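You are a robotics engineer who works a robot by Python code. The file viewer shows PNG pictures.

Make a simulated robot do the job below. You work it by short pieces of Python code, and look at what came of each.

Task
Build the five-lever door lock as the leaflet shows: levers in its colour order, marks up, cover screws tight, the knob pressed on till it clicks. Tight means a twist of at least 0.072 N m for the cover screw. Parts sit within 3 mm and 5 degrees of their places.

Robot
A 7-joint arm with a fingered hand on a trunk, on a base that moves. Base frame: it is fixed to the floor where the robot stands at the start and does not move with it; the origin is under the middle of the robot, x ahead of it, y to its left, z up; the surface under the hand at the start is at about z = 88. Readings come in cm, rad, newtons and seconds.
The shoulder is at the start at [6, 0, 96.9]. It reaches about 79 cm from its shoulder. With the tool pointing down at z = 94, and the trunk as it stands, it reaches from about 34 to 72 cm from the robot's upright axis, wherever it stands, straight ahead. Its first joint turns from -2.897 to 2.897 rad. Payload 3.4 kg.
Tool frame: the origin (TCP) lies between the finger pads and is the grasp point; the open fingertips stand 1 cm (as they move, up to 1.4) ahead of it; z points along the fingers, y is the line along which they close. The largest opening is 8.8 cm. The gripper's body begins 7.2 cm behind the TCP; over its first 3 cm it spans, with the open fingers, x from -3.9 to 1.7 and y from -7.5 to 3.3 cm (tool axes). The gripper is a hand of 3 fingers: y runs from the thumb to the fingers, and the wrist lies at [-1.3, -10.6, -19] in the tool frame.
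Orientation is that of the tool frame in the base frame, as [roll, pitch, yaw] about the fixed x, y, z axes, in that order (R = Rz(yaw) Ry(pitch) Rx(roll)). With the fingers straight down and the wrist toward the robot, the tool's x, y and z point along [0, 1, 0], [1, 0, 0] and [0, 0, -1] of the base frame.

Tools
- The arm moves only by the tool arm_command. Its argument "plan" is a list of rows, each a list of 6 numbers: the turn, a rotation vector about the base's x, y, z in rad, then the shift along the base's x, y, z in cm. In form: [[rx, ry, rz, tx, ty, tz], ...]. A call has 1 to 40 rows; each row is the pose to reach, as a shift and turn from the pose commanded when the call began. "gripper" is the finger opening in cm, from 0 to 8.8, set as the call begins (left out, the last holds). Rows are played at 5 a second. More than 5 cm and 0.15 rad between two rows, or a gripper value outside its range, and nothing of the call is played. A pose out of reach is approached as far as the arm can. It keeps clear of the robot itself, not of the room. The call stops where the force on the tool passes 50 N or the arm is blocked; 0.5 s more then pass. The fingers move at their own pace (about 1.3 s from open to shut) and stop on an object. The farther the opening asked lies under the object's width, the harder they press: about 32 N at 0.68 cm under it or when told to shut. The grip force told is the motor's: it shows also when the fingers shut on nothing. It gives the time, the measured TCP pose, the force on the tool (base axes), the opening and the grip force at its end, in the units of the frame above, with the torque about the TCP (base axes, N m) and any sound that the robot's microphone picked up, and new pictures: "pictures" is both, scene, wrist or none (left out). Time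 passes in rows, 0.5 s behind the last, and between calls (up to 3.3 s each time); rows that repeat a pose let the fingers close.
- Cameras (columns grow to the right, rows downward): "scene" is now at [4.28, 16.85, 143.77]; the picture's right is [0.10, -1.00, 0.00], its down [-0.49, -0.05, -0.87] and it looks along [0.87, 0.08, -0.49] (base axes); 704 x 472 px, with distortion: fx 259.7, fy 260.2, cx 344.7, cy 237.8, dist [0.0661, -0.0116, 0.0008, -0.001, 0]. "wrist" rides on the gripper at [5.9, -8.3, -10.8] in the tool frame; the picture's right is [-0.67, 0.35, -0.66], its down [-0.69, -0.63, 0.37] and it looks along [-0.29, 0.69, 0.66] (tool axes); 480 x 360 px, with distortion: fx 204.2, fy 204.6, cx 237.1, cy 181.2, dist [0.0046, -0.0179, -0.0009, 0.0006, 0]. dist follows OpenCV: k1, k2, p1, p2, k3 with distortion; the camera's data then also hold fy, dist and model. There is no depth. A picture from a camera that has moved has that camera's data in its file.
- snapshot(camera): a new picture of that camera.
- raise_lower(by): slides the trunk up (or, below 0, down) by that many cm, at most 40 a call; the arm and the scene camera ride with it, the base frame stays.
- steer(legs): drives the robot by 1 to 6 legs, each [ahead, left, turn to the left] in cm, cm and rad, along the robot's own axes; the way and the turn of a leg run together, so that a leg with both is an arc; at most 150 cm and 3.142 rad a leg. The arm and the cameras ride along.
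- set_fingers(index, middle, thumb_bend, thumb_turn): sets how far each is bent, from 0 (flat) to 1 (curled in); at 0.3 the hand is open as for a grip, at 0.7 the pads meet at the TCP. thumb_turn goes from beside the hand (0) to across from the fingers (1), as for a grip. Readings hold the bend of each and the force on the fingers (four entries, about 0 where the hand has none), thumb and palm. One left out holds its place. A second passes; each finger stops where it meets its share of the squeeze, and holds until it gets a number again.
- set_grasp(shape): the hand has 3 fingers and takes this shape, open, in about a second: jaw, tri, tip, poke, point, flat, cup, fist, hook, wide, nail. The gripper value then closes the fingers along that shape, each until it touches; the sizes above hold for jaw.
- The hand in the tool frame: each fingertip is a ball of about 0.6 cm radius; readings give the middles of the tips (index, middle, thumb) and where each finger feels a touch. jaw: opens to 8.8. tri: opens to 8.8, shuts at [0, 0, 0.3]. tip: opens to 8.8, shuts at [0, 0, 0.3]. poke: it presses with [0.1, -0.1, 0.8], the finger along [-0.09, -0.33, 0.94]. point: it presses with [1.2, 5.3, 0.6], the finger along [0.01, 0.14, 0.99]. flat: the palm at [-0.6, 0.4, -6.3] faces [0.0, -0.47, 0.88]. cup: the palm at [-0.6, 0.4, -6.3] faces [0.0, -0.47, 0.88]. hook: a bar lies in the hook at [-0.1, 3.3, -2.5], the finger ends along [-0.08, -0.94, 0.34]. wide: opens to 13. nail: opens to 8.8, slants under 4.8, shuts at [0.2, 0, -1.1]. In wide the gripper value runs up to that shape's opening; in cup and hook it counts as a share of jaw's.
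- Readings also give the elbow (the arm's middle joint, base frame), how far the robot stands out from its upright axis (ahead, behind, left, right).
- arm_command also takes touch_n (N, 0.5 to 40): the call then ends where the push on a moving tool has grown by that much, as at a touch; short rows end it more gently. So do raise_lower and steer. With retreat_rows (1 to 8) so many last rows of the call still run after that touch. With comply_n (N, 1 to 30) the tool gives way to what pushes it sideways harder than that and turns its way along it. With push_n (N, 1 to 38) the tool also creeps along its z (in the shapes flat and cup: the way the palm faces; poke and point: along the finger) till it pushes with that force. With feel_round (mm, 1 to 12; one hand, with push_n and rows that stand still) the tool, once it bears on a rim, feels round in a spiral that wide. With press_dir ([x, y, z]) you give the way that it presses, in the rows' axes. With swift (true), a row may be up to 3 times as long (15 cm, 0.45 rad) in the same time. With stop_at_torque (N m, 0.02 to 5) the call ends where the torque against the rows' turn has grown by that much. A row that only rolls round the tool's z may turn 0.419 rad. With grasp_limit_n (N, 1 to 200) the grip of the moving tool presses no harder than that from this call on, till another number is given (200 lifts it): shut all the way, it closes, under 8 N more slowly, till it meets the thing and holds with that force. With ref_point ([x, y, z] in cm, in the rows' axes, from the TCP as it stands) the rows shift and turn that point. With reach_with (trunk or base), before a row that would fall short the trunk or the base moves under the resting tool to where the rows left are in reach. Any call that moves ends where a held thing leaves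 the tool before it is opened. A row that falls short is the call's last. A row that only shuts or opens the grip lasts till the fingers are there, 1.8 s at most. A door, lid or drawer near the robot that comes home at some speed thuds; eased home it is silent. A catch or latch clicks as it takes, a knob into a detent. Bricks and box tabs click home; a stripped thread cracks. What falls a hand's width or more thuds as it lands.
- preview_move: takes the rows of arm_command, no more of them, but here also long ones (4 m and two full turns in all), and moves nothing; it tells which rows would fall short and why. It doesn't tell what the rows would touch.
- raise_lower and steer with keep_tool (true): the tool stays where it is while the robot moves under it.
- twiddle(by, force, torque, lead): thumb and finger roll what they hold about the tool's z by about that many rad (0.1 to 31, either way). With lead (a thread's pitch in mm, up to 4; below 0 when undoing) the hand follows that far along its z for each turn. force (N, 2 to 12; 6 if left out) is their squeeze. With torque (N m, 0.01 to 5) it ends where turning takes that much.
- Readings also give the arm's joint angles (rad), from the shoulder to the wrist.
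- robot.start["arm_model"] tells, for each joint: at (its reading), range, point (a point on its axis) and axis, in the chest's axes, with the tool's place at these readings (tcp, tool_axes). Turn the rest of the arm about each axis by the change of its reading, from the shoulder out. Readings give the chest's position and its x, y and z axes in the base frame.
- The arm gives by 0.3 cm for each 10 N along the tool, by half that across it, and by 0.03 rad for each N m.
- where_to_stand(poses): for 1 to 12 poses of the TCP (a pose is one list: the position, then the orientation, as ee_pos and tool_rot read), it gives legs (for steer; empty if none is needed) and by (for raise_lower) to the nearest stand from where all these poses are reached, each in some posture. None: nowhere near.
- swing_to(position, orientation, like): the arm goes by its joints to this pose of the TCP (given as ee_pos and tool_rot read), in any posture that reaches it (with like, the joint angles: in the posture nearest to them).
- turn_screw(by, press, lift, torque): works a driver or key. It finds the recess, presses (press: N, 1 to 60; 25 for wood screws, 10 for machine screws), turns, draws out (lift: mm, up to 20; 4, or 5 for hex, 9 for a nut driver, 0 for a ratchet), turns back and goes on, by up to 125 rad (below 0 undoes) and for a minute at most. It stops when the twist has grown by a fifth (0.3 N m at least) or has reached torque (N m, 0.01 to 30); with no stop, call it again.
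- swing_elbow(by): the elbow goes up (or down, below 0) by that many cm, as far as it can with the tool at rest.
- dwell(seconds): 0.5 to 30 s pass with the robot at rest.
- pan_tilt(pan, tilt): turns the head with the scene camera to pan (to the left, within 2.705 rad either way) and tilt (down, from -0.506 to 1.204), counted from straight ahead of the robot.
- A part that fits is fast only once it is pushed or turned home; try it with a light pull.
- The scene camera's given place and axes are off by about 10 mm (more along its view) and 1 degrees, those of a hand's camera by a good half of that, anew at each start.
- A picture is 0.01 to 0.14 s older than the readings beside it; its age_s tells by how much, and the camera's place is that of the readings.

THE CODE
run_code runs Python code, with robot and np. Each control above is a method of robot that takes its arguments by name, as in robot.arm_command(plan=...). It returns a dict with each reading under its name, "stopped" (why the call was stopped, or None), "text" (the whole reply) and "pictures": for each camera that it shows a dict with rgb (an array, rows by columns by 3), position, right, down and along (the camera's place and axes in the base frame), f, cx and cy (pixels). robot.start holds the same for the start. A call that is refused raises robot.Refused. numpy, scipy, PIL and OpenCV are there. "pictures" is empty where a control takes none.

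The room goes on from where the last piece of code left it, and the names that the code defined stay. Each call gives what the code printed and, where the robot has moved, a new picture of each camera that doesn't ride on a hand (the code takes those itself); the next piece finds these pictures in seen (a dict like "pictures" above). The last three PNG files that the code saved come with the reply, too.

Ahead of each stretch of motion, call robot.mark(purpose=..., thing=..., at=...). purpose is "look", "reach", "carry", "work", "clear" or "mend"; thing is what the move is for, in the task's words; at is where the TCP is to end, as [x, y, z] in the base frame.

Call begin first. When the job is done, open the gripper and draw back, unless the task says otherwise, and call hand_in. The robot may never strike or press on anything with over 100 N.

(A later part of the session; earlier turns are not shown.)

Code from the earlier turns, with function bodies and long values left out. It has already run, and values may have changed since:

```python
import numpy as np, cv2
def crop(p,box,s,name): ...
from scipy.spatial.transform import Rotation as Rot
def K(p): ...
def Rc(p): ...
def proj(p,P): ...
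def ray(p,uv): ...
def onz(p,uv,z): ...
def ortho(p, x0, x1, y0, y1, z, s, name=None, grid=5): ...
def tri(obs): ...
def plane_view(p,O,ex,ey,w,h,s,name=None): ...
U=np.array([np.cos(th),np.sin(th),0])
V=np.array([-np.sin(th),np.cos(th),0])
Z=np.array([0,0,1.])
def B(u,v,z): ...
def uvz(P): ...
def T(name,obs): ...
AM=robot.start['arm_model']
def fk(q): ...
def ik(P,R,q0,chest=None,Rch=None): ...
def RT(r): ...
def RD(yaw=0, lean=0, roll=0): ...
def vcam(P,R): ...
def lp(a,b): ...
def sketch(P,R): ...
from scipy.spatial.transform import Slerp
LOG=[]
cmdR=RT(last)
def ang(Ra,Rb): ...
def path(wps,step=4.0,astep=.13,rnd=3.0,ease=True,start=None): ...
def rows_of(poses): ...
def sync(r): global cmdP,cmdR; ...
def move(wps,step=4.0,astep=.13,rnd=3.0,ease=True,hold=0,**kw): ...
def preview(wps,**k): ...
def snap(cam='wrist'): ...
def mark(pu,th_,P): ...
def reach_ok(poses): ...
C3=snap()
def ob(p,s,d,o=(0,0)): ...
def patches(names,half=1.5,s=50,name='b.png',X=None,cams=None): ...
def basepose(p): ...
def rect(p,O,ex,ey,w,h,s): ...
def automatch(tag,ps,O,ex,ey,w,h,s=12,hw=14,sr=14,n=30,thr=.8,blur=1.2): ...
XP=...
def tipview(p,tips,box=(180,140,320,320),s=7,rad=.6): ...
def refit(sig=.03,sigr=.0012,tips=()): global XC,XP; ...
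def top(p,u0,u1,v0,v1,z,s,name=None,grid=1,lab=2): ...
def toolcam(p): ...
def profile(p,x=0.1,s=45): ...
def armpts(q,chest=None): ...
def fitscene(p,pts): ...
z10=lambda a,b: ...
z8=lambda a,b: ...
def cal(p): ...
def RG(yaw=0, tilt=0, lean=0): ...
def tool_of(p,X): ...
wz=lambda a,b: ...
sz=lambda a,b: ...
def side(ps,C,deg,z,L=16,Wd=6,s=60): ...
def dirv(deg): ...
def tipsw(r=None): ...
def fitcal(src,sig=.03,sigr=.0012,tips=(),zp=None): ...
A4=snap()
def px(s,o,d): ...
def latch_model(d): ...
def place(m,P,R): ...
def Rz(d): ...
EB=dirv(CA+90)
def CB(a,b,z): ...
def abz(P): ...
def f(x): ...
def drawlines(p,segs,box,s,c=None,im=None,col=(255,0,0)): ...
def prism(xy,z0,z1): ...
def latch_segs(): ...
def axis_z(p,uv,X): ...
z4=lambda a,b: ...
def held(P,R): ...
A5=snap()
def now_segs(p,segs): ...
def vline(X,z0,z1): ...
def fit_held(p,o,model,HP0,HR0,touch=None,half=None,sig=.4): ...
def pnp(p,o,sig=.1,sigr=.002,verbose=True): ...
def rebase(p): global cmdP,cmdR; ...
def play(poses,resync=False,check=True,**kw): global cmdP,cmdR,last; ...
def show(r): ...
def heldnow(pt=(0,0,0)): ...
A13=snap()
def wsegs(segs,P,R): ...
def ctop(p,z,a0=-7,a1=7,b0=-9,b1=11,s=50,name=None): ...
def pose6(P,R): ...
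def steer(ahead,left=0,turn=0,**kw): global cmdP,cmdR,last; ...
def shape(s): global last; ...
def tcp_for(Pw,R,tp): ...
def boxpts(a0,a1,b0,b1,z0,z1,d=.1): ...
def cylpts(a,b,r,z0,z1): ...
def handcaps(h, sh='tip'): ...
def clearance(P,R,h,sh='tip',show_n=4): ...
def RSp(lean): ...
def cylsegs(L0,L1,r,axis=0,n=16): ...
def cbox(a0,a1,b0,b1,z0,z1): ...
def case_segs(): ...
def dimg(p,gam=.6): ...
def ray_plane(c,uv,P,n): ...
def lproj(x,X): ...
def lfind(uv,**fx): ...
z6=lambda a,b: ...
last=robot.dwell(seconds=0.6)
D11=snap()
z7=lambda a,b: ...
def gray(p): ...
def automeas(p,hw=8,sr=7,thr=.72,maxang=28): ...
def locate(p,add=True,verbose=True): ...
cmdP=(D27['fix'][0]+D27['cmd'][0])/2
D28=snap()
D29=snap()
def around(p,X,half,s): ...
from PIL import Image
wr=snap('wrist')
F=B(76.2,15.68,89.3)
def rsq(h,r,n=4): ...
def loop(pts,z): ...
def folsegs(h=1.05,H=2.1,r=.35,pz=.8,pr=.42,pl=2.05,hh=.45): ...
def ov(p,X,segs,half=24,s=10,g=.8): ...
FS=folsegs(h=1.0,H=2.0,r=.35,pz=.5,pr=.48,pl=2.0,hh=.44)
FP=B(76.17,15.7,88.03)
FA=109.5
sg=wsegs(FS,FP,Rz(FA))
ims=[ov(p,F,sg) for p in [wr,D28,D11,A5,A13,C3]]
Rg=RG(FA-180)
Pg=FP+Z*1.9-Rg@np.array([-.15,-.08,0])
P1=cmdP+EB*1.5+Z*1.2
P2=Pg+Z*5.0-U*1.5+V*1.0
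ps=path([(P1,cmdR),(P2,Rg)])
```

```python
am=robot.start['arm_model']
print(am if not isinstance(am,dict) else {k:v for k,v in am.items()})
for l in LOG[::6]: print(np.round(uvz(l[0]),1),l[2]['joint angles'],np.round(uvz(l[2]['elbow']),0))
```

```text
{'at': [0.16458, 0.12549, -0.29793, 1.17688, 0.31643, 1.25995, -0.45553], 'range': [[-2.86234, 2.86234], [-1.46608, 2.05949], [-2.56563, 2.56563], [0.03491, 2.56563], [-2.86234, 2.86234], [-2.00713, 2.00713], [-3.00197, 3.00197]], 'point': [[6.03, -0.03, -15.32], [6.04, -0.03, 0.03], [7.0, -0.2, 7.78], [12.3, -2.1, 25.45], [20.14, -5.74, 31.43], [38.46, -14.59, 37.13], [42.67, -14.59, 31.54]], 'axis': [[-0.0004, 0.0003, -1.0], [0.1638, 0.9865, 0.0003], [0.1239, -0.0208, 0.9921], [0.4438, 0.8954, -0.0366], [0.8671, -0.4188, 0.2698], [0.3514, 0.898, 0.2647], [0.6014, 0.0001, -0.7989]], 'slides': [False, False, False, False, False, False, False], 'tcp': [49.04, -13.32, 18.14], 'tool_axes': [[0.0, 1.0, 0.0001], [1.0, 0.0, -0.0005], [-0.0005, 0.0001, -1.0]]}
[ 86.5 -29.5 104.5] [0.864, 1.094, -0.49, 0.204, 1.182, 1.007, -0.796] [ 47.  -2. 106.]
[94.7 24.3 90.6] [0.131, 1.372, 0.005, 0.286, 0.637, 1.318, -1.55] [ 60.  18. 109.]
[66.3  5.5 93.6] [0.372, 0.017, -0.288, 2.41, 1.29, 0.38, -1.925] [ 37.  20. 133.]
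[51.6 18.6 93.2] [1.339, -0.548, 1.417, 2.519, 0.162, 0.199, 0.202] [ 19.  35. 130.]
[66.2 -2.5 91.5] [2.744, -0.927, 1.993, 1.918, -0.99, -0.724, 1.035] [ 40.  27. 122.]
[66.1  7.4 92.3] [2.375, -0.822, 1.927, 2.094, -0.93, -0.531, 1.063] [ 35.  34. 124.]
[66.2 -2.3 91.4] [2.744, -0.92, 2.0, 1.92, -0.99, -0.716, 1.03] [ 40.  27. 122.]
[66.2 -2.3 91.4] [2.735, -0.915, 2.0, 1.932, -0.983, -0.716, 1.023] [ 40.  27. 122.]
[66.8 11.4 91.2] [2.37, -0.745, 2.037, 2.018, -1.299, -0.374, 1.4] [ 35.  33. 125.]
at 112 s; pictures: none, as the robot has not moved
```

```python
def fkw(q,chest=None):
    chest=np.array(last['chest position']) if chest is None else chest
    Rch=np.array(last['chest axes']).T;p,r,pts=fk(q);return chest+Rch@p,Rch@r,chest+pts@Rch.T
q0=np.array(last['joint angles'])
S=cmdP+EB*6+Z*8-U*2
qs,e=ik(S,cmdR,q0);print('start',np.round(qs,2),e)
E=Pg+Z*9-U*5+V*5
rng=np.random.default_rng(0);lo,hi=np.array(AM['range']).T
sols=[]
for k in range(80):
    q,e=ik(E,Rg,rng.uniform(lo,hi))
    if e<.1: sols.append(q)
def evalpath(qa,qb):
    out=[]
    for t in np.linspace(0,1,21):
        P,R,pts=fkw(qa+(qb-qa)*t);out.append(np.r_[uvz(P),uvz(pts[3]),uvz(pts[5])])
    return np.array(out)
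res=[]
for q in sols:
    o=evalpath(qs,q);L=np.linalg.norm(np.diff(o[:,:3],axis=0),axis=1).sum()
    res.append((L,q,o))
for L,q,o in sorted(res,key=lambda t:t[0])[:40]:
    print(round(L),np.round(q,2),'elb',np.round(o[-1,3:6]),'tcp rng',np.round(o[:,:3].min(0)),np.round(o[:,:3].max(0)))
```

```text
start [ 1.89 -0.87  1.55  2.07 -1.72 -0.59  1.99] 4.6067788369697125e-05
13 [ 2.31 -0.97  1.98  1.31 -2.85 -1.07 -2.  ] elb [ 36.  36. 121.] tcp rng [65. 16. 99.] [ 73.  21. 100.]
15 [ 2.26 -1.08  1.81  1.31 -2.65 -1.11 -2.1 ] elb [ 36.  38. 119.] tcp rng [65. 16. 99.] [ 73.  21. 102.]
17 [ 2.25 -1.16  1.72  1.31 -2.53 -1.14 -2.16] elb [ 37.  39. 117.] tcp rng [65. 16. 99.] [ 74.  21. 103.]
21 [ 2.24 -1.38  1.46  1.31 -2.19 -1.28 -2.31] elb [ 37.  40. 113.] tcp rng [65. 15. 99.] [ 74.  21. 105.]
41 [ 2.24 -1.2   1.67  1.31  0.67  1.16  0.95] elb [ 37.  39. 117.] tcp rng [65. 10. 99.] [ 75.  21. 114.]
47 [ 2.24 -1.37  1.47  1.31  0.94  1.27  0.84] elb [ 37.  40. 113.] tcp rng [65.  8. 99.] [ 74.  21. 117.]
48 [ 2.24 -1.4   1.44  1.31  0.97  1.29  0.83] elb [ 37.  40. 112.] tcp rng [65.  8. 99.] [ 74.  21. 117.]
50 [ 2.25 -1.46  1.37  1.31  1.05  1.33  0.8 ] elb [ 38.  40. 111.] tcp rng [65.  7. 99.] [ 74.  21. 118.]
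62 [-0.83  0.97 -1.17  1.31 -2.85 -1.07 -2.  ] elb [ 36.  36. 121.] tcp rng [65. 14. 97.] [ 73.  22. 124.]
62 [-0.83  0.97 -1.17  1.31 -2.85 -1.07 -2.  ] elb [ 36.  36. 121.] tcp rng [65. 14. 97.] [ 73.  22. 124.]
62 [-0.83  0.97 -1.17  1.31 -2.85 -1.07 -2.  ] elb [ 36.  36. 121.] tcp rng [65. 14. 97.] [ 73.  22. 124.]
62 [-0.83  0.97 -1.17  1.31 -2.85 -1.07 -2.  ] elb [ 36.  36. 121.] tcp rng [65. 14. 97.] [ 73.  22. 124.]
62 [-0.83  0.97 -1.17  1.31 -2.85 -1.07 -2.  ] elb [ 36.  36. 121.] tcp rng [65. 14. 97.] [ 73.  22. 124.]
62 [-0.83  0.97 -1.17  1.31 -2.85 -1.07 -2.  ] elb [ 36.  36. 121.] tcp rng [65. 14. 97.] [ 73.  22. 124.]
65 [ 0.48  0.95  1.14  1.31 -1.47  1.59  1.9 ] elb [ 40.  15. 121.] tcp rng [65. 17. 99.] [ 76.  25. 128.]
65 [ 0.48  0.95  1.13  1.31 -1.46  1.58  1.9 ] elb [ 40.  15. 121.] tcp rng [65. 17. 99.] [ 76.  25. 128.]
66 [ 0.55  1.15  1.41  1.31 -1.73  1.76  1.89] elb [ 41.  12. 117.] tcp rng [65. 17. 99.] [ 76.  26. 128.]
69 [ 0.23  0.72  0.62  1.31 -1.08  1.34  1.82] elb [ 38.  20. 125.] tcp rng [65. 16. 99.] [ 75.  24. 130.]
70 [ 0.16  0.69  0.5   1.31 -1.01  1.31  1.8 ] elb [ 38.  21. 125.] tcp rng [65. 15. 99.] [ 75.  24. 130.]
70 [-0.9   1.2  -1.47  1.31 -2.47 -1.16 -2.19] elb [ 37.  39. 117.] tcp rng [65. 10. 94.] [ 73.  21. 124.]
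71 [ 0.11  0.68  0.42  1.31 -0.96  1.28  1.78] elb [ 38.  21. 126.] tcp rng [65. 15. 99.] [ 75.  24. 131.]
73 [-0.01  0.65  0.23  1.31 -0.84  1.23  1.74] elb [ 37.  23. 126.] tcp rng [65. 14. 99.] [ 75.  24. 131.]
74 [-0.03  0.65  0.21  1.31 -0.83  1.22  1.73] elb [ 37.  23. 126.] tcp rng [65. 14. 99.] [ 75.  24. 132.]
75 [-0.91  1.32 -1.61  1.31 -2.29 -1.23 -2.27] elb [ 37.  40. 114.] tcp rng [65.  8. 93.] [ 72.  21. 124.]
75 [-0.13  0.64  0.06  1.31 -0.73  1.18  1.69] elb [ 37.  25. 126.] tcp rng [65. 14. 99.] [ 75.  24. 132.]
76 [-0.9   1.34 -1.64  1.31 -2.25 -1.25 -2.29] elb [ 37.  40. 113.] tcp rng [65.  7. 93.] [ 72.  21. 124.]
76 [-0.18  0.64 -0.02  1.31 -0.69  1.17  1.67] elb [ 37.  25. 126.] tcp rng [65. 13. 99.] [ 75.  24. 132.]
76 [-0.19  0.64 -0.04  1.31 -0.68  1.16  1.66] elb [ 37.  25. 126.] tcp rng [65. 13. 99.] [ 75.  24. 132.]
76 [-0.19  0.64 -0.04  1.31 -0.68  1.16  1.66] elb [ 37.  25. 126.] tcp rng [65. 13. 99.] [ 75.  24. 132.]
77 [-0.23  0.64 -0.08  1.31 -0.65  1.15  1.65] elb [ 37.  26. 126.] tcp rng [65. 13. 99.] [ 75.  24. 133.]
85 [-0.66  0.77 -0.77  1.31 -0.13  1.05  1.38] elb [ 36.  32. 124.] tcp rng [65.  8. 99.] [ 75.  23. 134.]
86 [-0.71  0.81 -0.87  1.31 -0.03  1.05  1.33] elb [ 36.  33. 124.] tcp rng [65.  6. 99.] [ 74.  22. 134.]
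91 [-0.82  0.94 -1.12  1.31  0.23  1.06  1.18] elb [ 36.  36. 121.] tcp rng [65.  3. 98.] [ 73.  22. 133.]
97 [-0.76  1.77 -2.16  1.31 -1.65 -1.6  -2.43] elb [ 40.  38. 104.] tcp rng [65. -7. 93.] [ 71.  21. 124.]
113 [-0.9   1.42 -1.72  1.31  1.    1.3   0.82] elb [ 38.  40. 112.] tcp rng [63. -8. 92.] [ 71.  21. 131.]
115 [-0.89  1.45 -1.76  1.31  1.04  1.32  0.8 ] elb [ 38.  40. 111.] tcp rng [62. -9. 92.] [ 71.  21. 131.]
118 [-0.88  1.51 -1.83  1.31  1.13  1.37  0.78] elb [ 38.  40. 110.] tcp rng [ 60. -11.  91.] [ 71.  21. 130.]
126 [-0.83  1.63 -1.98  1.31  1.3   1.47  0.74] elb [ 39.  39. 107.] tcp rng [ 56. -14.  90.] [ 71.  21. 130.]
129 [ 0.18  0.7   0.54  1.31  2.11 -1.32 -1.33] elb [ 38.  20. 125.] tcp rng [65.  8. 99.] [ 76.  37. 150.]
129 [ 0.18  0.7   0.54  1.31  2.11 -1.32 -1.34] elb [ 38.  20. 125.] tcp rng [65.  8. 99.] [ 76.  37. 150.]
at 112 s; pictures: none, as the robot has not moved
```

```python
ch0=np.array(last['chest position']);chA=ch0+U*15.1
def evalpath(qa,qb,ch):
    out=[]
    for t in np.linspace(0,1,21):
        P,R,pts=fkw(qa+(qb-qa)*t,ch);out.append(np.r_[uvz(P),uvz(pts[3]),uvz(pts[5]),R[2,2]])
    return np.array(out)
S=B(68,17,99);RS=RG(-10,5,0)
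qs=q0.copy()
for t in np.linspace(0,1,8)[1:]:
    qs,e=ik(cmdP+(S-cmdP)*t,Slerp([0,1],Rot.from_matrix([cmdR,RS]))(t).as_matrix(),qs)
print(np.round(qs,2),e)
for t in np.linspace(0,1,8)[1:]:
    qs,e=ik(S,RS,qs,chest=ch0+U*15.1*t);print(np.round(qs,2),round(e,2))
E=Pg+Z*9-U*5+V*3
res=[]
for k in range(120):
    q,e=ik(E,Rg,rng.uniform(lo,hi),chest=chA)
    if e<.1 and q[1]>0 and q[5]>0 and abs(q[0])<1.5:
        o=evalpath(qs,q,chA);L=np.linalg.norm(np.diff(o[:,:3],axis=0),axis=1).sum();res.append((L,q,o))
for L,q,o in sorted(res,key=lambda t:t[0])[:14]:
    print(round(L),np.round(q,2),'elb',np.round(o[-1,3:6]),'tcp rng',np.round(o[:,:3].min(0)),np.round(o[:,:3].max(0)),round(o[:,-1].max(),2))
```

```text
[ 2.16 -0.82  1.72  1.84 -1.92 -0.7   2.39] 5.1460018168976205e-06
[ 2.07 -0.78  1.67  1.93 -1.92 -0.68  2.35] 0.0
[ 1.98 -0.74  1.6   2.03 -1.92 -0.66  2.32] 0.0
[ 1.88 -0.72  1.52  2.12 -1.92 -0.64  2.28] 0.0
[ 1.78 -0.7   1.43  2.21 -1.91 -0.63  2.25] 0.0
[ 1.67 -0.71  1.33  2.29 -1.9  -0.64  2.21] 0.0
[ 1.57 -0.74  1.23  2.37 -1.89 -0.66  2.18] 0.0
[ 1.49 -0.78  1.13  2.45 -1.88 -0.69  2.15] 0.0
19 [ 1.12  0.64  1.55  2.09 -1.3   1.47  2.15] elb [ 44.  10. 128.] tcp rng [68. 17. 99.] [ 79.  19. 102.] -0.93
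20 [ 1.11  0.55  1.51  2.09 -1.23  1.39  2.13] elb [ 43.  11. 130.] tcp rng [68. 17. 99.] [ 79.  19. 103.] -0.93
21 [ 1.05  1.25  1.78  2.09 -1.71  2.    2.19] elb [ 49.   2. 116.] tcp rng [68. 17. 99.] [ 79.  21. 101.] -0.93
23 [ 0.97  0.26  1.25  2.09 -1.01  1.17  2.01] elb [ 41.  18. 132.] tcp rng [68. 16. 99.] [ 79.  19. 105.] -0.91
25 [ 0.84  0.19  1.09  2.09 -0.94  1.11  1.97] elb [ 41.  19. 133.] tcp rng [68. 16. 99.] [ 79.  19. 107.] -0.9
29 [ 0.52  0.13  0.74  2.09 -0.86  1.06  1.92] elb [ 40.  21. 133.] tcp rng [68. 16. 99.] [ 79.  19. 109.] -0.87
29 [ 0.49  0.12  0.7   2.09 -0.86  1.05  1.92] elb [ 40.  21. 133.] tcp rng [68. 16. 99.] [ 79.  19. 110.] -0.87
30 [ 0.39  0.11  0.6   2.09 -0.84  1.04  1.91] elb [ 40.  22. 133.] tcp rng [68. 16. 99.] [ 79.  19. 110.] -0.86
31 [ 0.3   0.11  0.51  2.09 -0.83  1.04  1.9 ] elb [ 40.  22. 133.] tcp rng [68. 16. 99.] [ 79.  19. 111.] -0.86
35 [-0.03  0.09  0.17  2.09 -0.8   1.02  1.88] elb [ 40.  23. 133.] tcp rng [68. 17. 99.] [ 78.  19. 113.] -0.83
36 [-0.17  0.09  0.01  2.09 -0.78  1.01  1.87] elb [ 40.  23. 133.] tcp rng [68. 17. 99.] [ 78.  19. 114.] -0.82
37 [-0.36  0.1  -0.18  2.09 -0.76  1.    1.85] elb [ 40.  24. 133.] tcp rng [68. 17. 99.] [ 78.  20. 114.] -0.81
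38 [-0.44  0.1  -0.26  2.09 -0.75  0.99  1.85] elb [ 40.  24. 133.] tcp rng [68. 17. 99.] [ 78.  20. 115.] -0.8
39 [-0.56  0.1  -0.38  2.09 -0.74  0.99  1.84] elb [ 40.  24. 133.] tcp rng [68. 17. 99.] [ 78.  20. 115.] -0.79
at 112 s; pictures: none, as the robot has not moved
```

```python
S=B(66,19,99);RS=RG(-10,5,0)
mark('clear','latch',S)
move([(cmdP+EB*1.6+Z*.8,cmdR),(S,RS)])
W1=snap('wrist')
mark('reach','follower',Pg)
steer(15.0,keep_tool=True)
print(last['joint angles'])
locate(W1,add=False)
Image.fromarray(W1['rgb']).resize((1200,900),Image.LANCZOS).save('a_wrist.png')
```

```text
t 114.1 uvz [66.062 18.997 98.86 ] rot [ -4.8   0.3 -10.2] F [ 0.  -0.5  0.9] M [0.   0.01 0.01] w 1.43 g 0.0 ff [0.0, 0.0, 0.0, 0.1, 0.0, 0.1]
   ee-cmd [ 0.062 -0.003 -0.14 ]
t 117.7 uvz [65.769 19.12  98.98 ] rot [ -4.8   0.2 -10.1] F [-0.2 -0.3  0.4] M [-0.01  0.   -0.02] w 1.43 g 0.1 ff [0.0, 0.0, 0.0, 0.1, 0.0, 0.0]
chest [ 27.797  22.139 107.23 ] [23.31, 26.58, 0.172]
[1.264, -0.771, 1.014, 2.538, -1.998, -0.62, 2.283]
located 2 / 4 rms 0.81 vs cmd [-0.312  0.122  0.254] vs ee [-0.374  0.125  0.394] rot [ 0.12 -0.13 -0.07] ['bBR', 'rkBR']
at 118 s; pictures: scene, a_wrist.png
```

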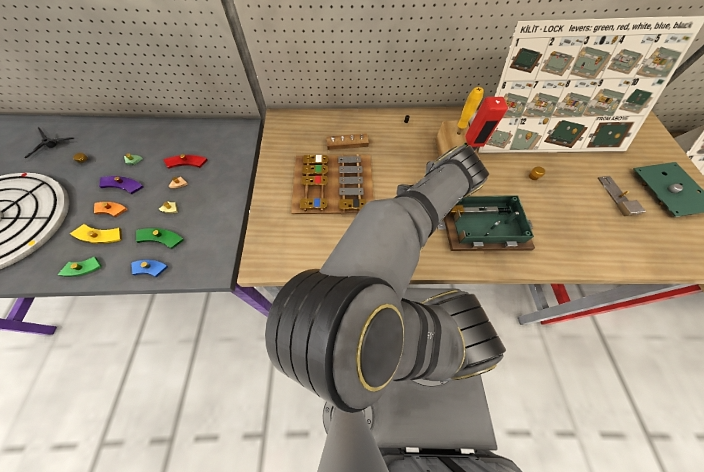

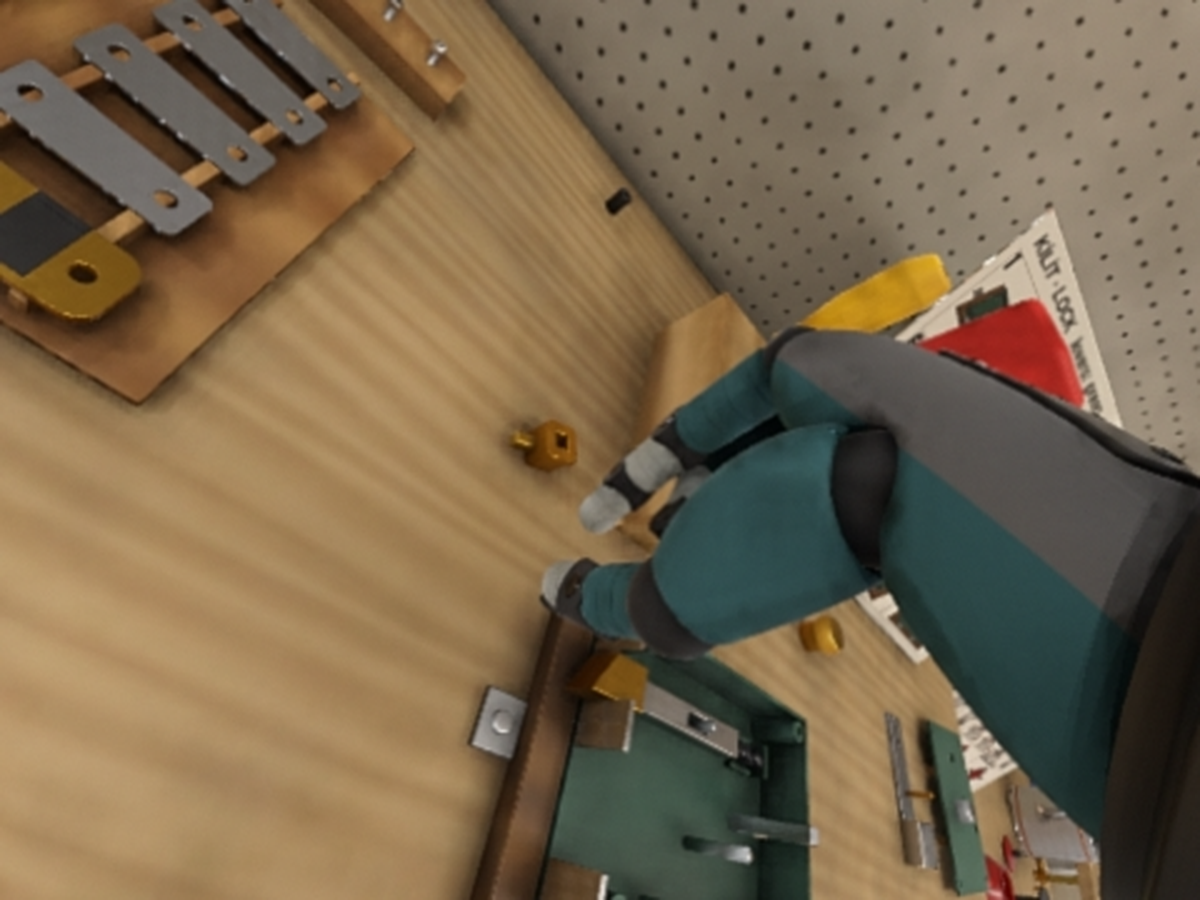

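```python
qs=np.array(last['joint angles']);ch=np.array(last['chest position'])
for E in [Pg+Z*7-U*3+V*2.5, Pg+Z*8-U*5+V*4]:
    res=[]
    for k in range(100):
        q,e=ik(E,Rg,rng.uniform(lo,hi))
        if e<.1 and q[1]>0 and q[5]>0 and abs(q[0])<1.5:
            o=evalpath(qs,q,ch);L=np.linalg.norm(np.diff(o[:,:3],axis=0),axis=1).sum();res.append((L,q,o))
    for L,q,o in sorted(res,key=lambda t:t[0])[:8]:
        print(round(L),np.round(q,2),'elb',np.round(o[-1,3:6]),'tcp rng',np.round(o[:,:3].min(0)),np.round(o[:,:3].max(0)),round(o[:,-1].max(),2))
    print()
```

```text
28 [ 0.69  0.31  0.93  2.03 -1.04  1.12  2.02] elb [ 43.  18. 131.] tcp rng [66. 17. 97.] [ 79.  20. 106.] -0.9
28 [ 0.66  0.31  0.91  2.03 -1.03  1.11  2.02] elb [ 43.  18. 131.] tcp rng [66. 17. 97.] [ 79.  20. 107.] -0.89
29 [ 0.56  0.27  0.78  2.03 -0.99  1.08  2.  ] elb [ 43.  19. 132.] tcp rng [66. 17. 97.] [ 79.  20. 107.] -0.89
35 [-0.01  0.2   0.16  2.03 -0.84  0.98  1.9 ] elb [ 42.  23. 132.] tcp rng [66. 17. 97.] [ 79.  21. 111.] -0.85
35 [-0.05  0.2   0.12  2.03 -0.83  0.98  1.9 ] elb [ 42.  23. 132.] tcp rng [66. 17. 97.] [ 79.  21. 111.] -0.84
36 [-0.18  0.2  -0.02  2.03 -0.8   0.96  1.88] elb [ 42.  24. 132.] tcp rng [66. 17. 97.] [ 79.  21. 112.] -0.84
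36 [-0.26  0.2  -0.11  2.03 -0.78  0.95  1.87] elb [ 42.  24. 132.] tcp rng [66. 17. 97.] [ 79.  22. 112.] -0.83
38 [-0.52  0.21 -0.39  2.03 -0.72  0.92  1.83] elb [ 42.  25. 132.] tcp rng [66. 17. 97.] [ 79.  22. 113.] -0.81

20 [ 1.05  1.05  1.67  2.09 -1.57  1.81  2.24] elb [ 48.   4. 121.] tcp rng [66. 19. 98.] [ 78.  21. 100.] -0.94
24 [ 0.86  0.28  1.16  2.09 -1.01  1.17  2.05] elb [ 42.  18. 132.] tcp rng [66. 18. 98.] [ 78.  20. 105.] -0.91
27 [ 0.61  0.18  0.87  2.09 -0.92  1.09  1.99] elb [ 41.  20. 132.] tcp rng [66. 18. 98.] [ 78.  20. 107.] -0.89
28 [ 0.53  0.17  0.78  2.09 -0.9   1.08  1.98] elb [ 41.  21. 133.] tcp rng [66. 18. 98.] [ 78.  20. 108.] -0.88
29 [ 0.4   0.15  0.64  2.09 -0.87  1.06  1.97] elb [ 41.  21. 133.] tcp rng [66. 18. 98.] [ 78.  21. 108.] -0.87
30 [ 0.35  0.15  0.59  2.09 -0.86  1.05  1.96] elb [ 41.  22. 133.] tcp rng [66. 18. 98.] [ 78.  21. 109.] -0.87
31 [ 0.2   0.13  0.43  2.09 -0.84  1.04  1.94] elb [ 41.  22. 133.] tcp rng [66. 18. 98.] [ 78.  21. 110.] -0.86
31 [ 0.2   0.13  0.43  2.09 -0.84  1.04  1.94] elb [ 41.  22. 133.] tcp rng [66. 18. 98.] [ 78.  21. 110.] -0.86
at 118 s; pictures: none, as the robot has not moved
```

```python
E=Pg+Z*8-U*4+V*4
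q,e=ik(E,Rg,np.array([.6,.25,.85,2.06,-.95,1.1,2.0]));print(q,e)
mark('reach','follower',Pg)
rpy=Rot.from_matrix(Rg).as_euler('xyz')
last=robot.swing_to(position=list(map(float,E)),orientation=list(map(float,rpy)),like=list(map(float,q)));show(last);print(last['text'][:300]);print(last['joint angles'])
cmdP,cmdR=E.copy(),Rg.copy();print(uvz(np.array(last['ee_pos'])-E))
shape('jaw')
W2=snap('wrist');locate(W2,add=False)
Image.fromarray(W2['rgb']).resize((1200,900),Image.LANCZOS).save('a_wrist.png')
```

```text
[ 0.592  0.229  0.86   2.046 -0.947  1.113  2.   ] 4.7269497347037785e-07
t 120.7 uvz [72.337 19.627 97.99 ] rot [ -0.1   0.  -70.7] F [-0.1 -0.1  0.1] M [-0.02  0.01 -0.02] w 1.43 g 0.1 ff [0.0, 0.1, 0.0, 0.1, 0.0, 0.0]
time_s: 120.7
ee_pos: [67.83, 31.89, 97.99]
tool_rot: [3.141, 0.002, 0.512]
ft_force: [-0.1, -0.1, 0.1]
wrist_torque: [-0.02, 0.01, -0.02]
width: 1.43
grip_force: 0.1
shape: tip
bend: [0.63, 0.93, 0.63, 1.0]
finger forces: [0.0, 0.1, 0.0, 0.1, 0.0, 0.0]
fingertips: [[0.01, 1.24, 0.33], [-0.7, -0.38,
[0.538, 0.223, 0.803, 2.04, -0.934, 1.108, 1.993]
[-0.001 -0.048  0.06 ]
few landmarks []
at 122 s; pictures: scene, a_wrist.png
```

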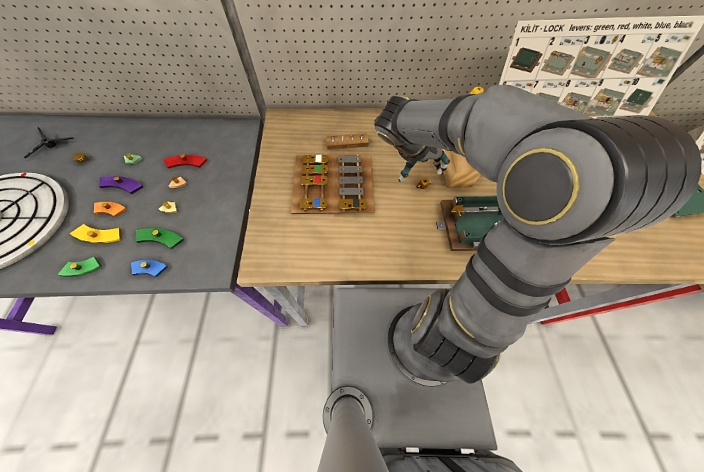

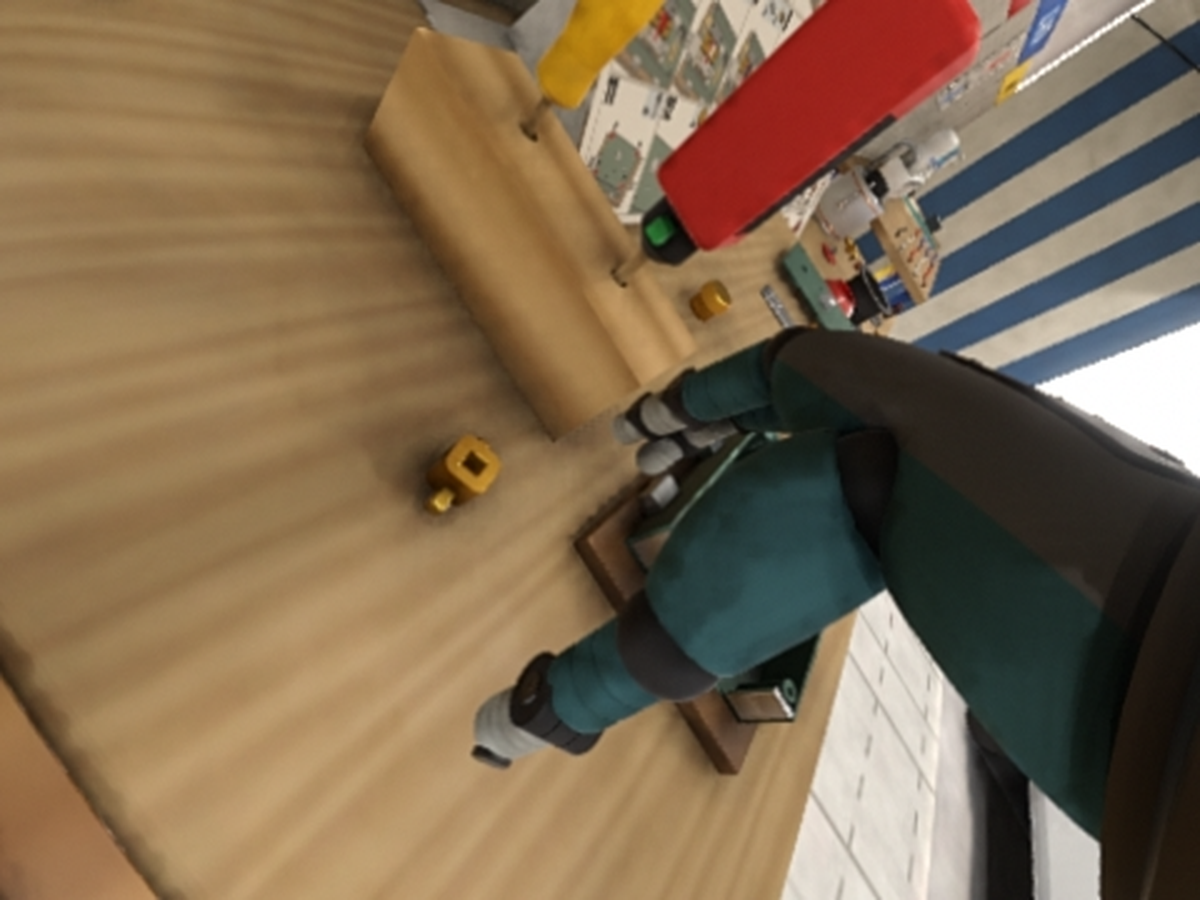

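```python
W2['fix']=(cmdP.copy(),cmdR.copy())
im0=ov(W2,F,sg,24,14)
mark('reach','follower',Pg)
move([(Pg+Z*2.2,Rg)],gripper=3.2)
W3=snap('wrist');W3['fix']=(cmdP.copy(),cmdR.copy())
Image.fromarray(np.hstack([im0,ov(W3,F,sg,24,14)])).save('f1.png')
print(last['fingertips'])
```

```text
t 124.9 uvz [76.298 15.598 92.11 ] rot [ -0.1   0.2 -70.7] F [0.1 0.2 0.2] M [-0.03 -0.    0.02] w 3.18 g 0.0 ff [0.1, 0.0, 0.0, 0.0, 0.1, 0.0]
   ee-cmd [-0.04  -0.077 -0.02 ]
[[0.52, 2.17, 0.34], [-1.01, 2.22, 0.3], [-0.01, -2.26, 0.26]]
at 125 s; pictures: scene, f1.png
```

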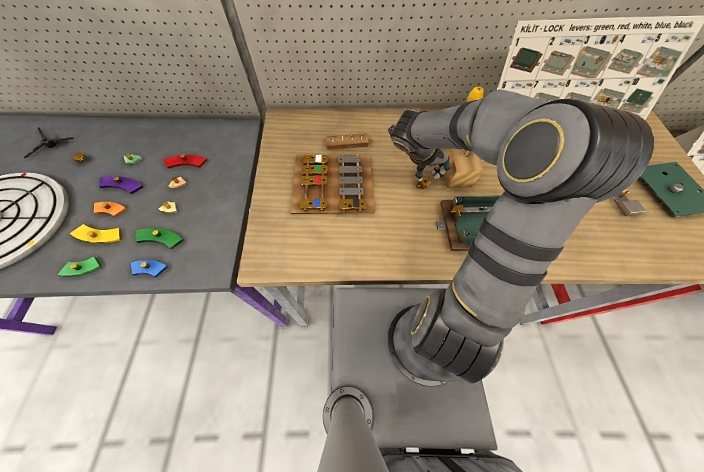

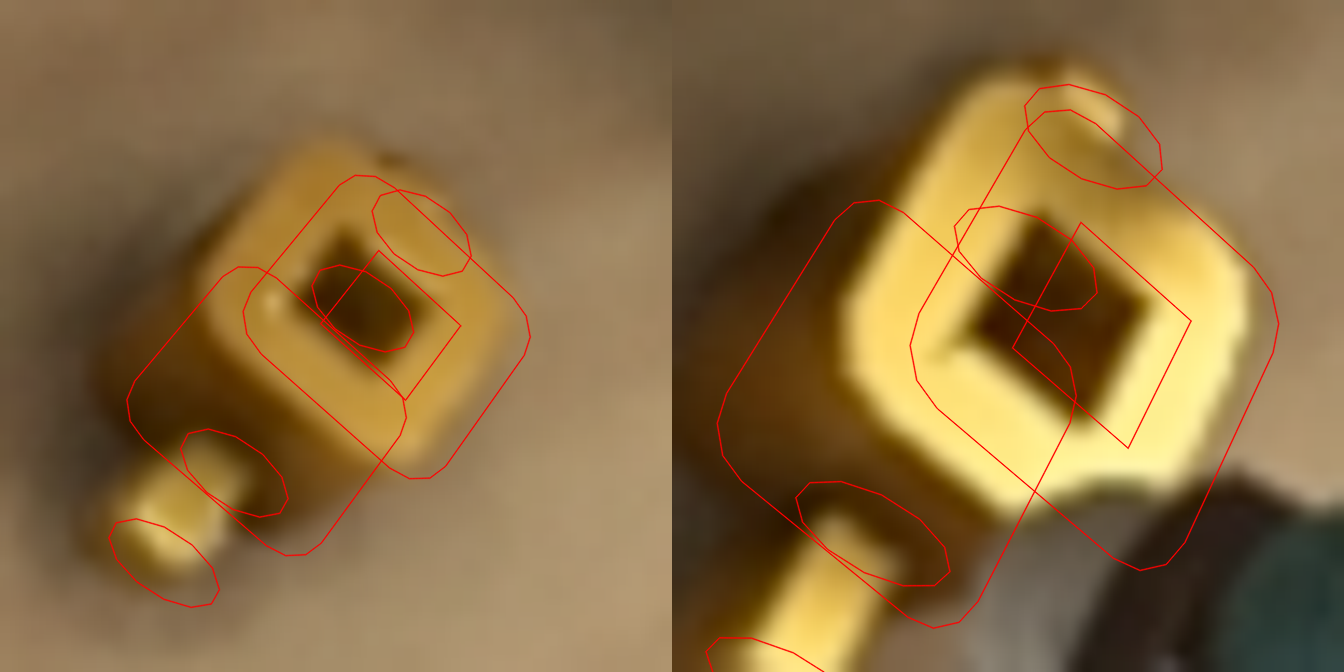

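```python
def showlm(p,s=3,name=None,keys=None):
    im=np.array(Image.fromarray(dimg(p,.8)['rgb']).resize((480*s,360*s),Image.BICUBIC));c=cal(p)
    for k,X in XP.items():
        if k.startswith('lf') or (keys and k not in keys): continue
        if (X-c['position'])@c['along']<=1: continue
        uv=(proj(c,X)+.5)*s-.5
        if 0<uv[0]<480*s and 0<uv[1]<360*s:
            cv2.circle(im,(int(uv[0]*16),int(uv[1]*16)),24,(255,0,0),-1,cv2.LINE_AA,4);cv2.putText(im,k,(int(uv[0])+6,int(uv[1])-4),0,.4,(0,255,255),1)
    if name: Image.fromarray(im).save(name)
    return im
showlm(W2,3,'l1.png');showlm(W3,3,'l2.png');W1['fix']=W1['cmd'];showlm(W1,3,'l3.png');
```

```text
at 125 s; pictures: l1.png, l2.png, l3.png
```

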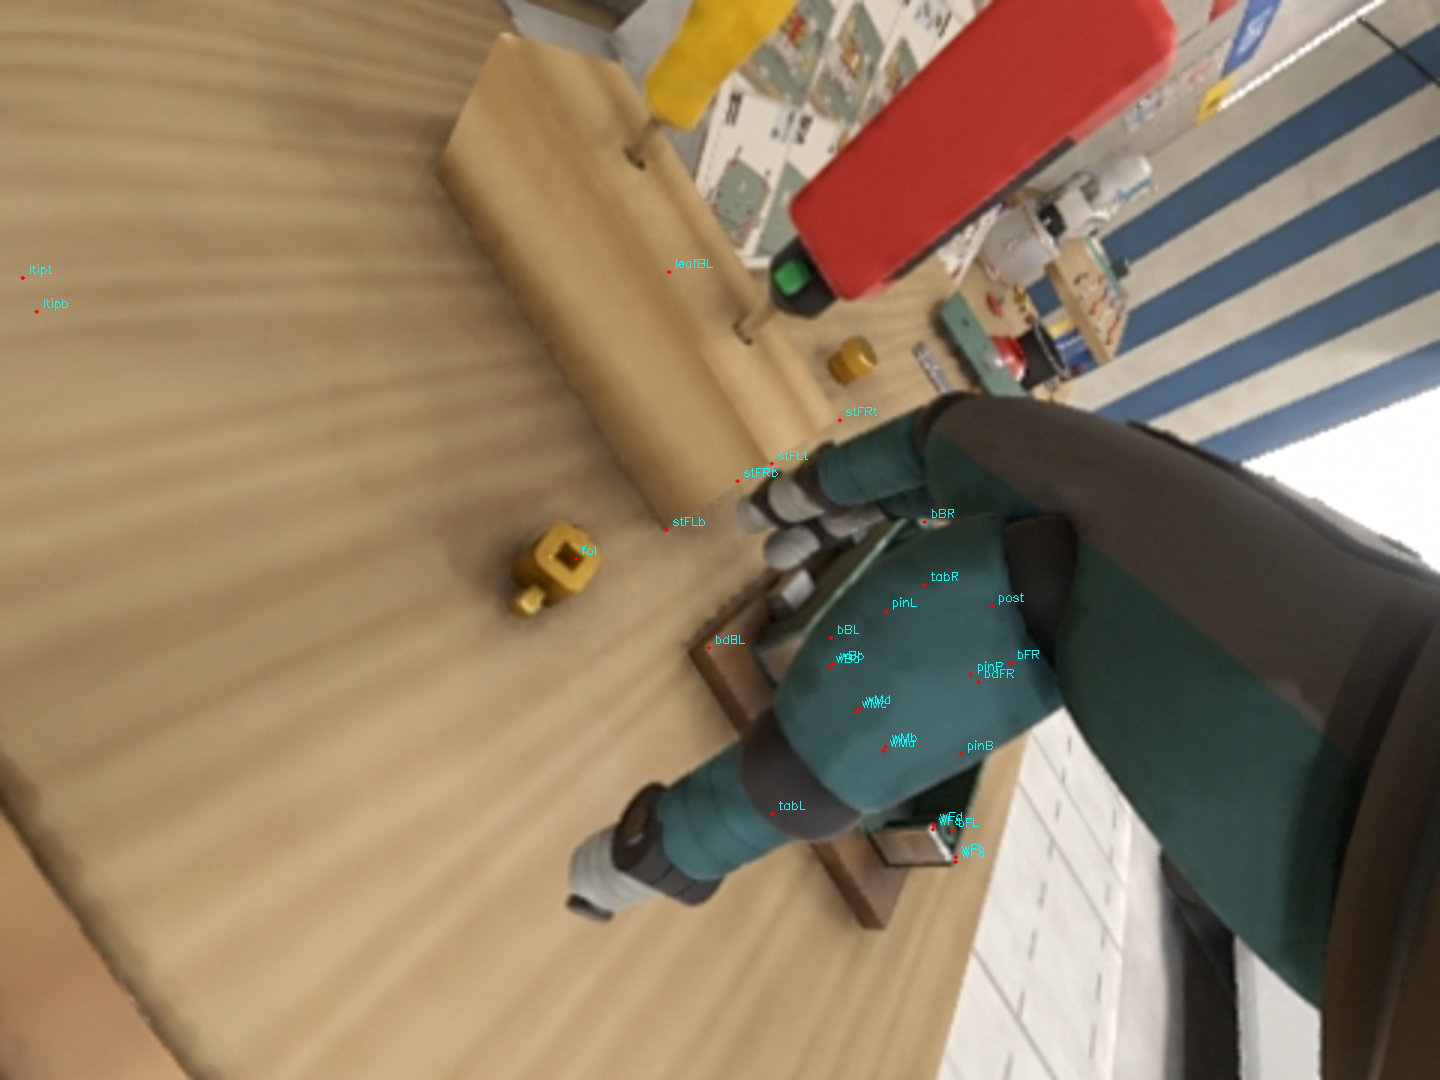

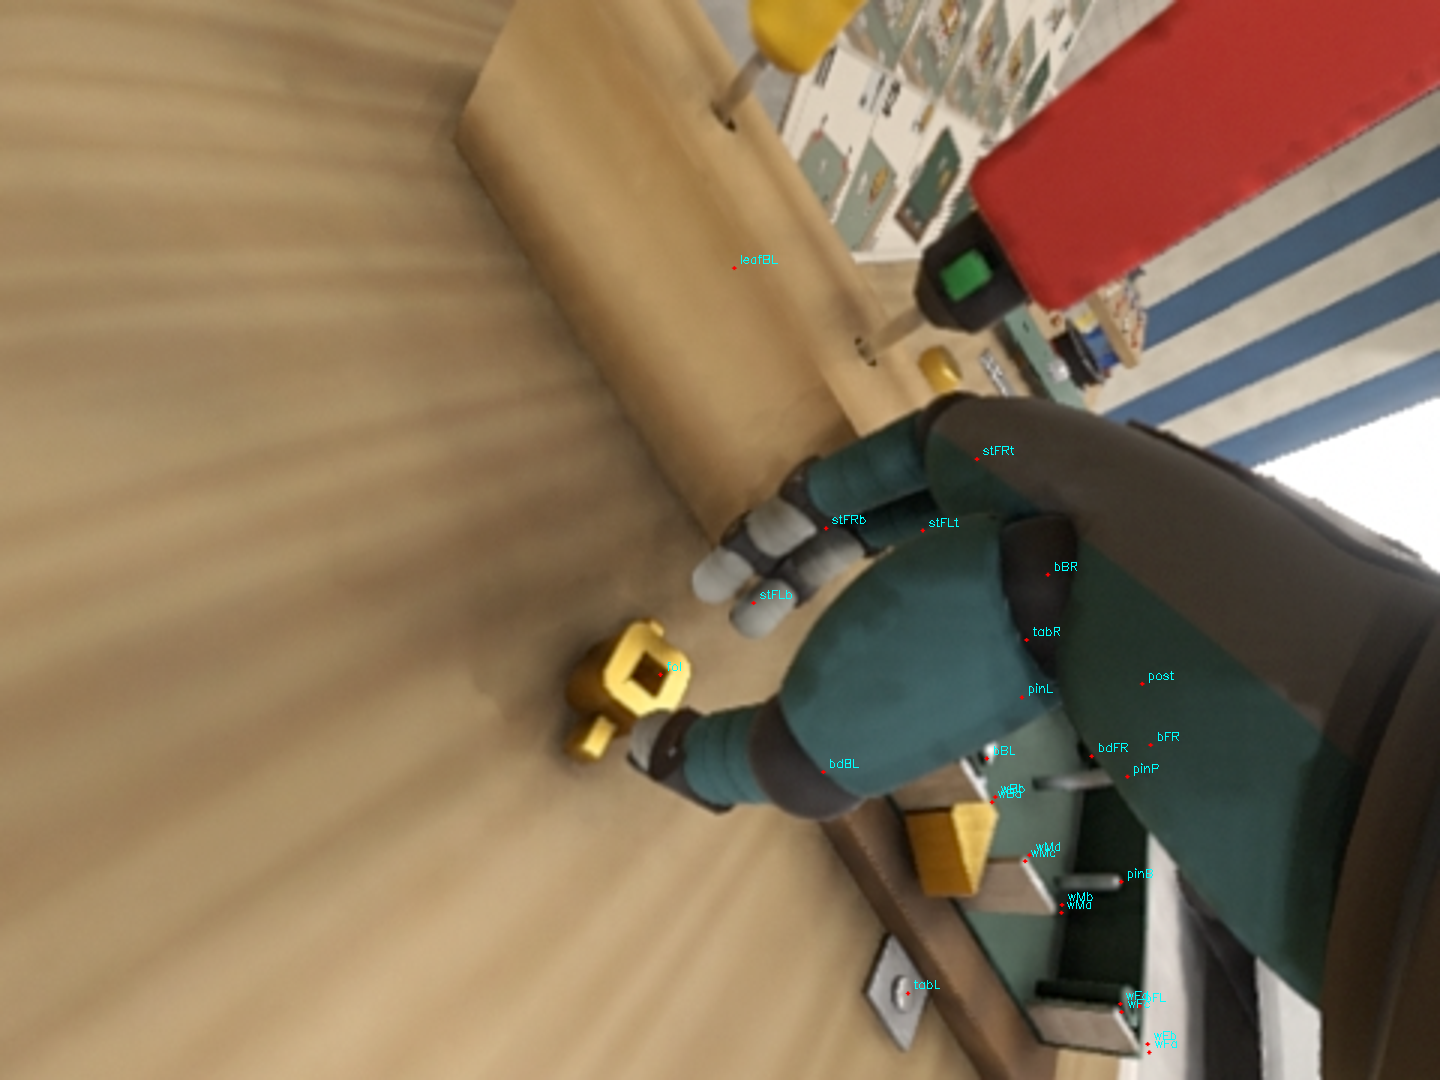

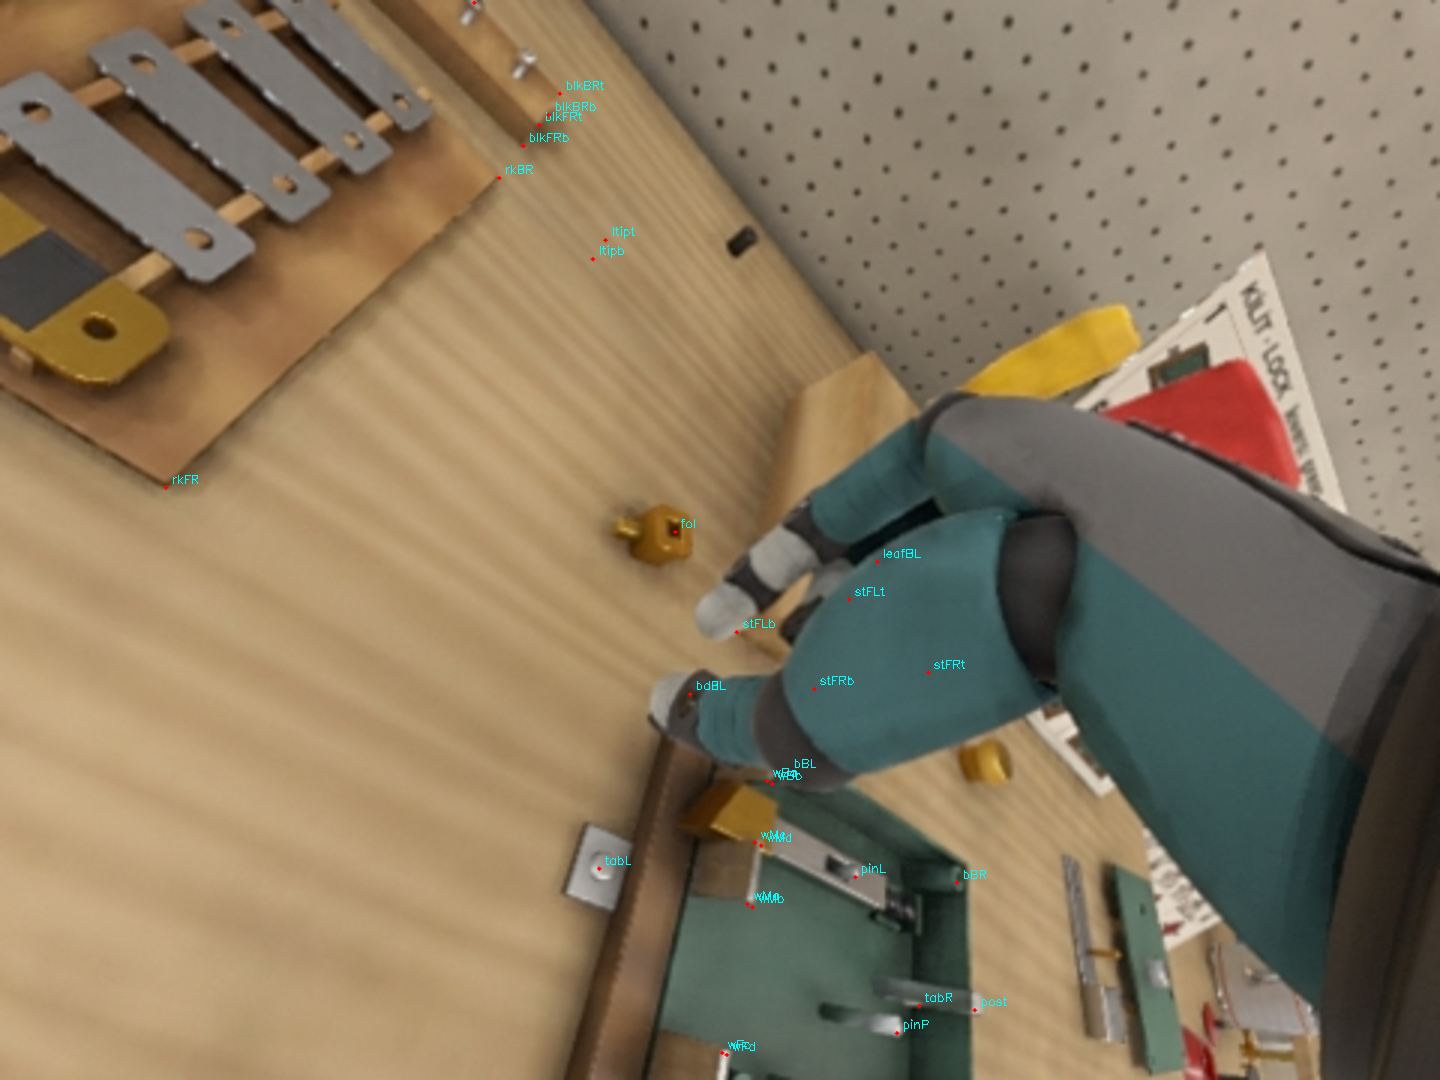

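```python
def unov(p,X,half,s,pts,off=(0,0)):
    uv=proj(cal(p),X);o=np.array([int(uv[0])-half,int(uv[1])-half]);return (np.array(pts,float)-off+.5)/s-.5+o
h3=unov(W3,F,24,14,[(1042,208),(1152,298),(1085,432),(962,338)],(672,0))
h2=unov(W2,F,24,14,[(345,225),(428,298),(372,378),(292,300)])
for z in (90.0,90.1,90.2):
    for p,h in ((W2,h2),(W3,h3)):
        X=np.array([uvz(onz(cal(p),x,z)) for x in h]);d=np.roll(X,-1,0)-X
        print(z,X.mean(0),np.round(np.linalg.norm(d,axis=1),2),np.round(np.degrees(np.arctan2(d[:,1],d[:,0]))%90,1))
FS=folsegs(h=1.03,H=2.1,r=.35,pz=.5,pr=.48,pl=2.03,hh=.44)
FP=B(76.5,15.8,88.03);FA=109.5
sg=wsegs(FS,FP,Rz(FA))
ims=[ov(p,F,sg) for p in [W2,W3,W1,A5,A13,C3]]
Image.fromarray(np.vstack([np.hstack(ims[:3]),np.hstack(ims[3:])])).save('f1.png')
```

```text
90.0 [76.456 15.812 90.   ] [0.87 0.92 0.85 0.86] [20.9 21.3 16.7 22.6]
90.0 [76.381 15.863 90.   ] [0.85 0.92 0.89 0.94] [22.2 19.9 23.1 17.3]
90.1 [76.448 15.885 90.1  ] [0.86 0.92 0.85 0.85] [20.9 21.3 16.7 22.6]
90.1 [76.401 15.939 90.1  ] [0.84 0.91 0.88 0.93] [22.2 19.9 23.1 17.3]
90.2 [76.44  15.959 90.2  ] [0.86 0.91 0.84 0.85] [20.9 21.3 16.7 22.6]
90.2 [76.422 16.014 90.2  ] [0.83 0.91 0.88 0.92] [22.2 19.9 23.1 17.3]
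at 125 s; pictures: f1.png
```

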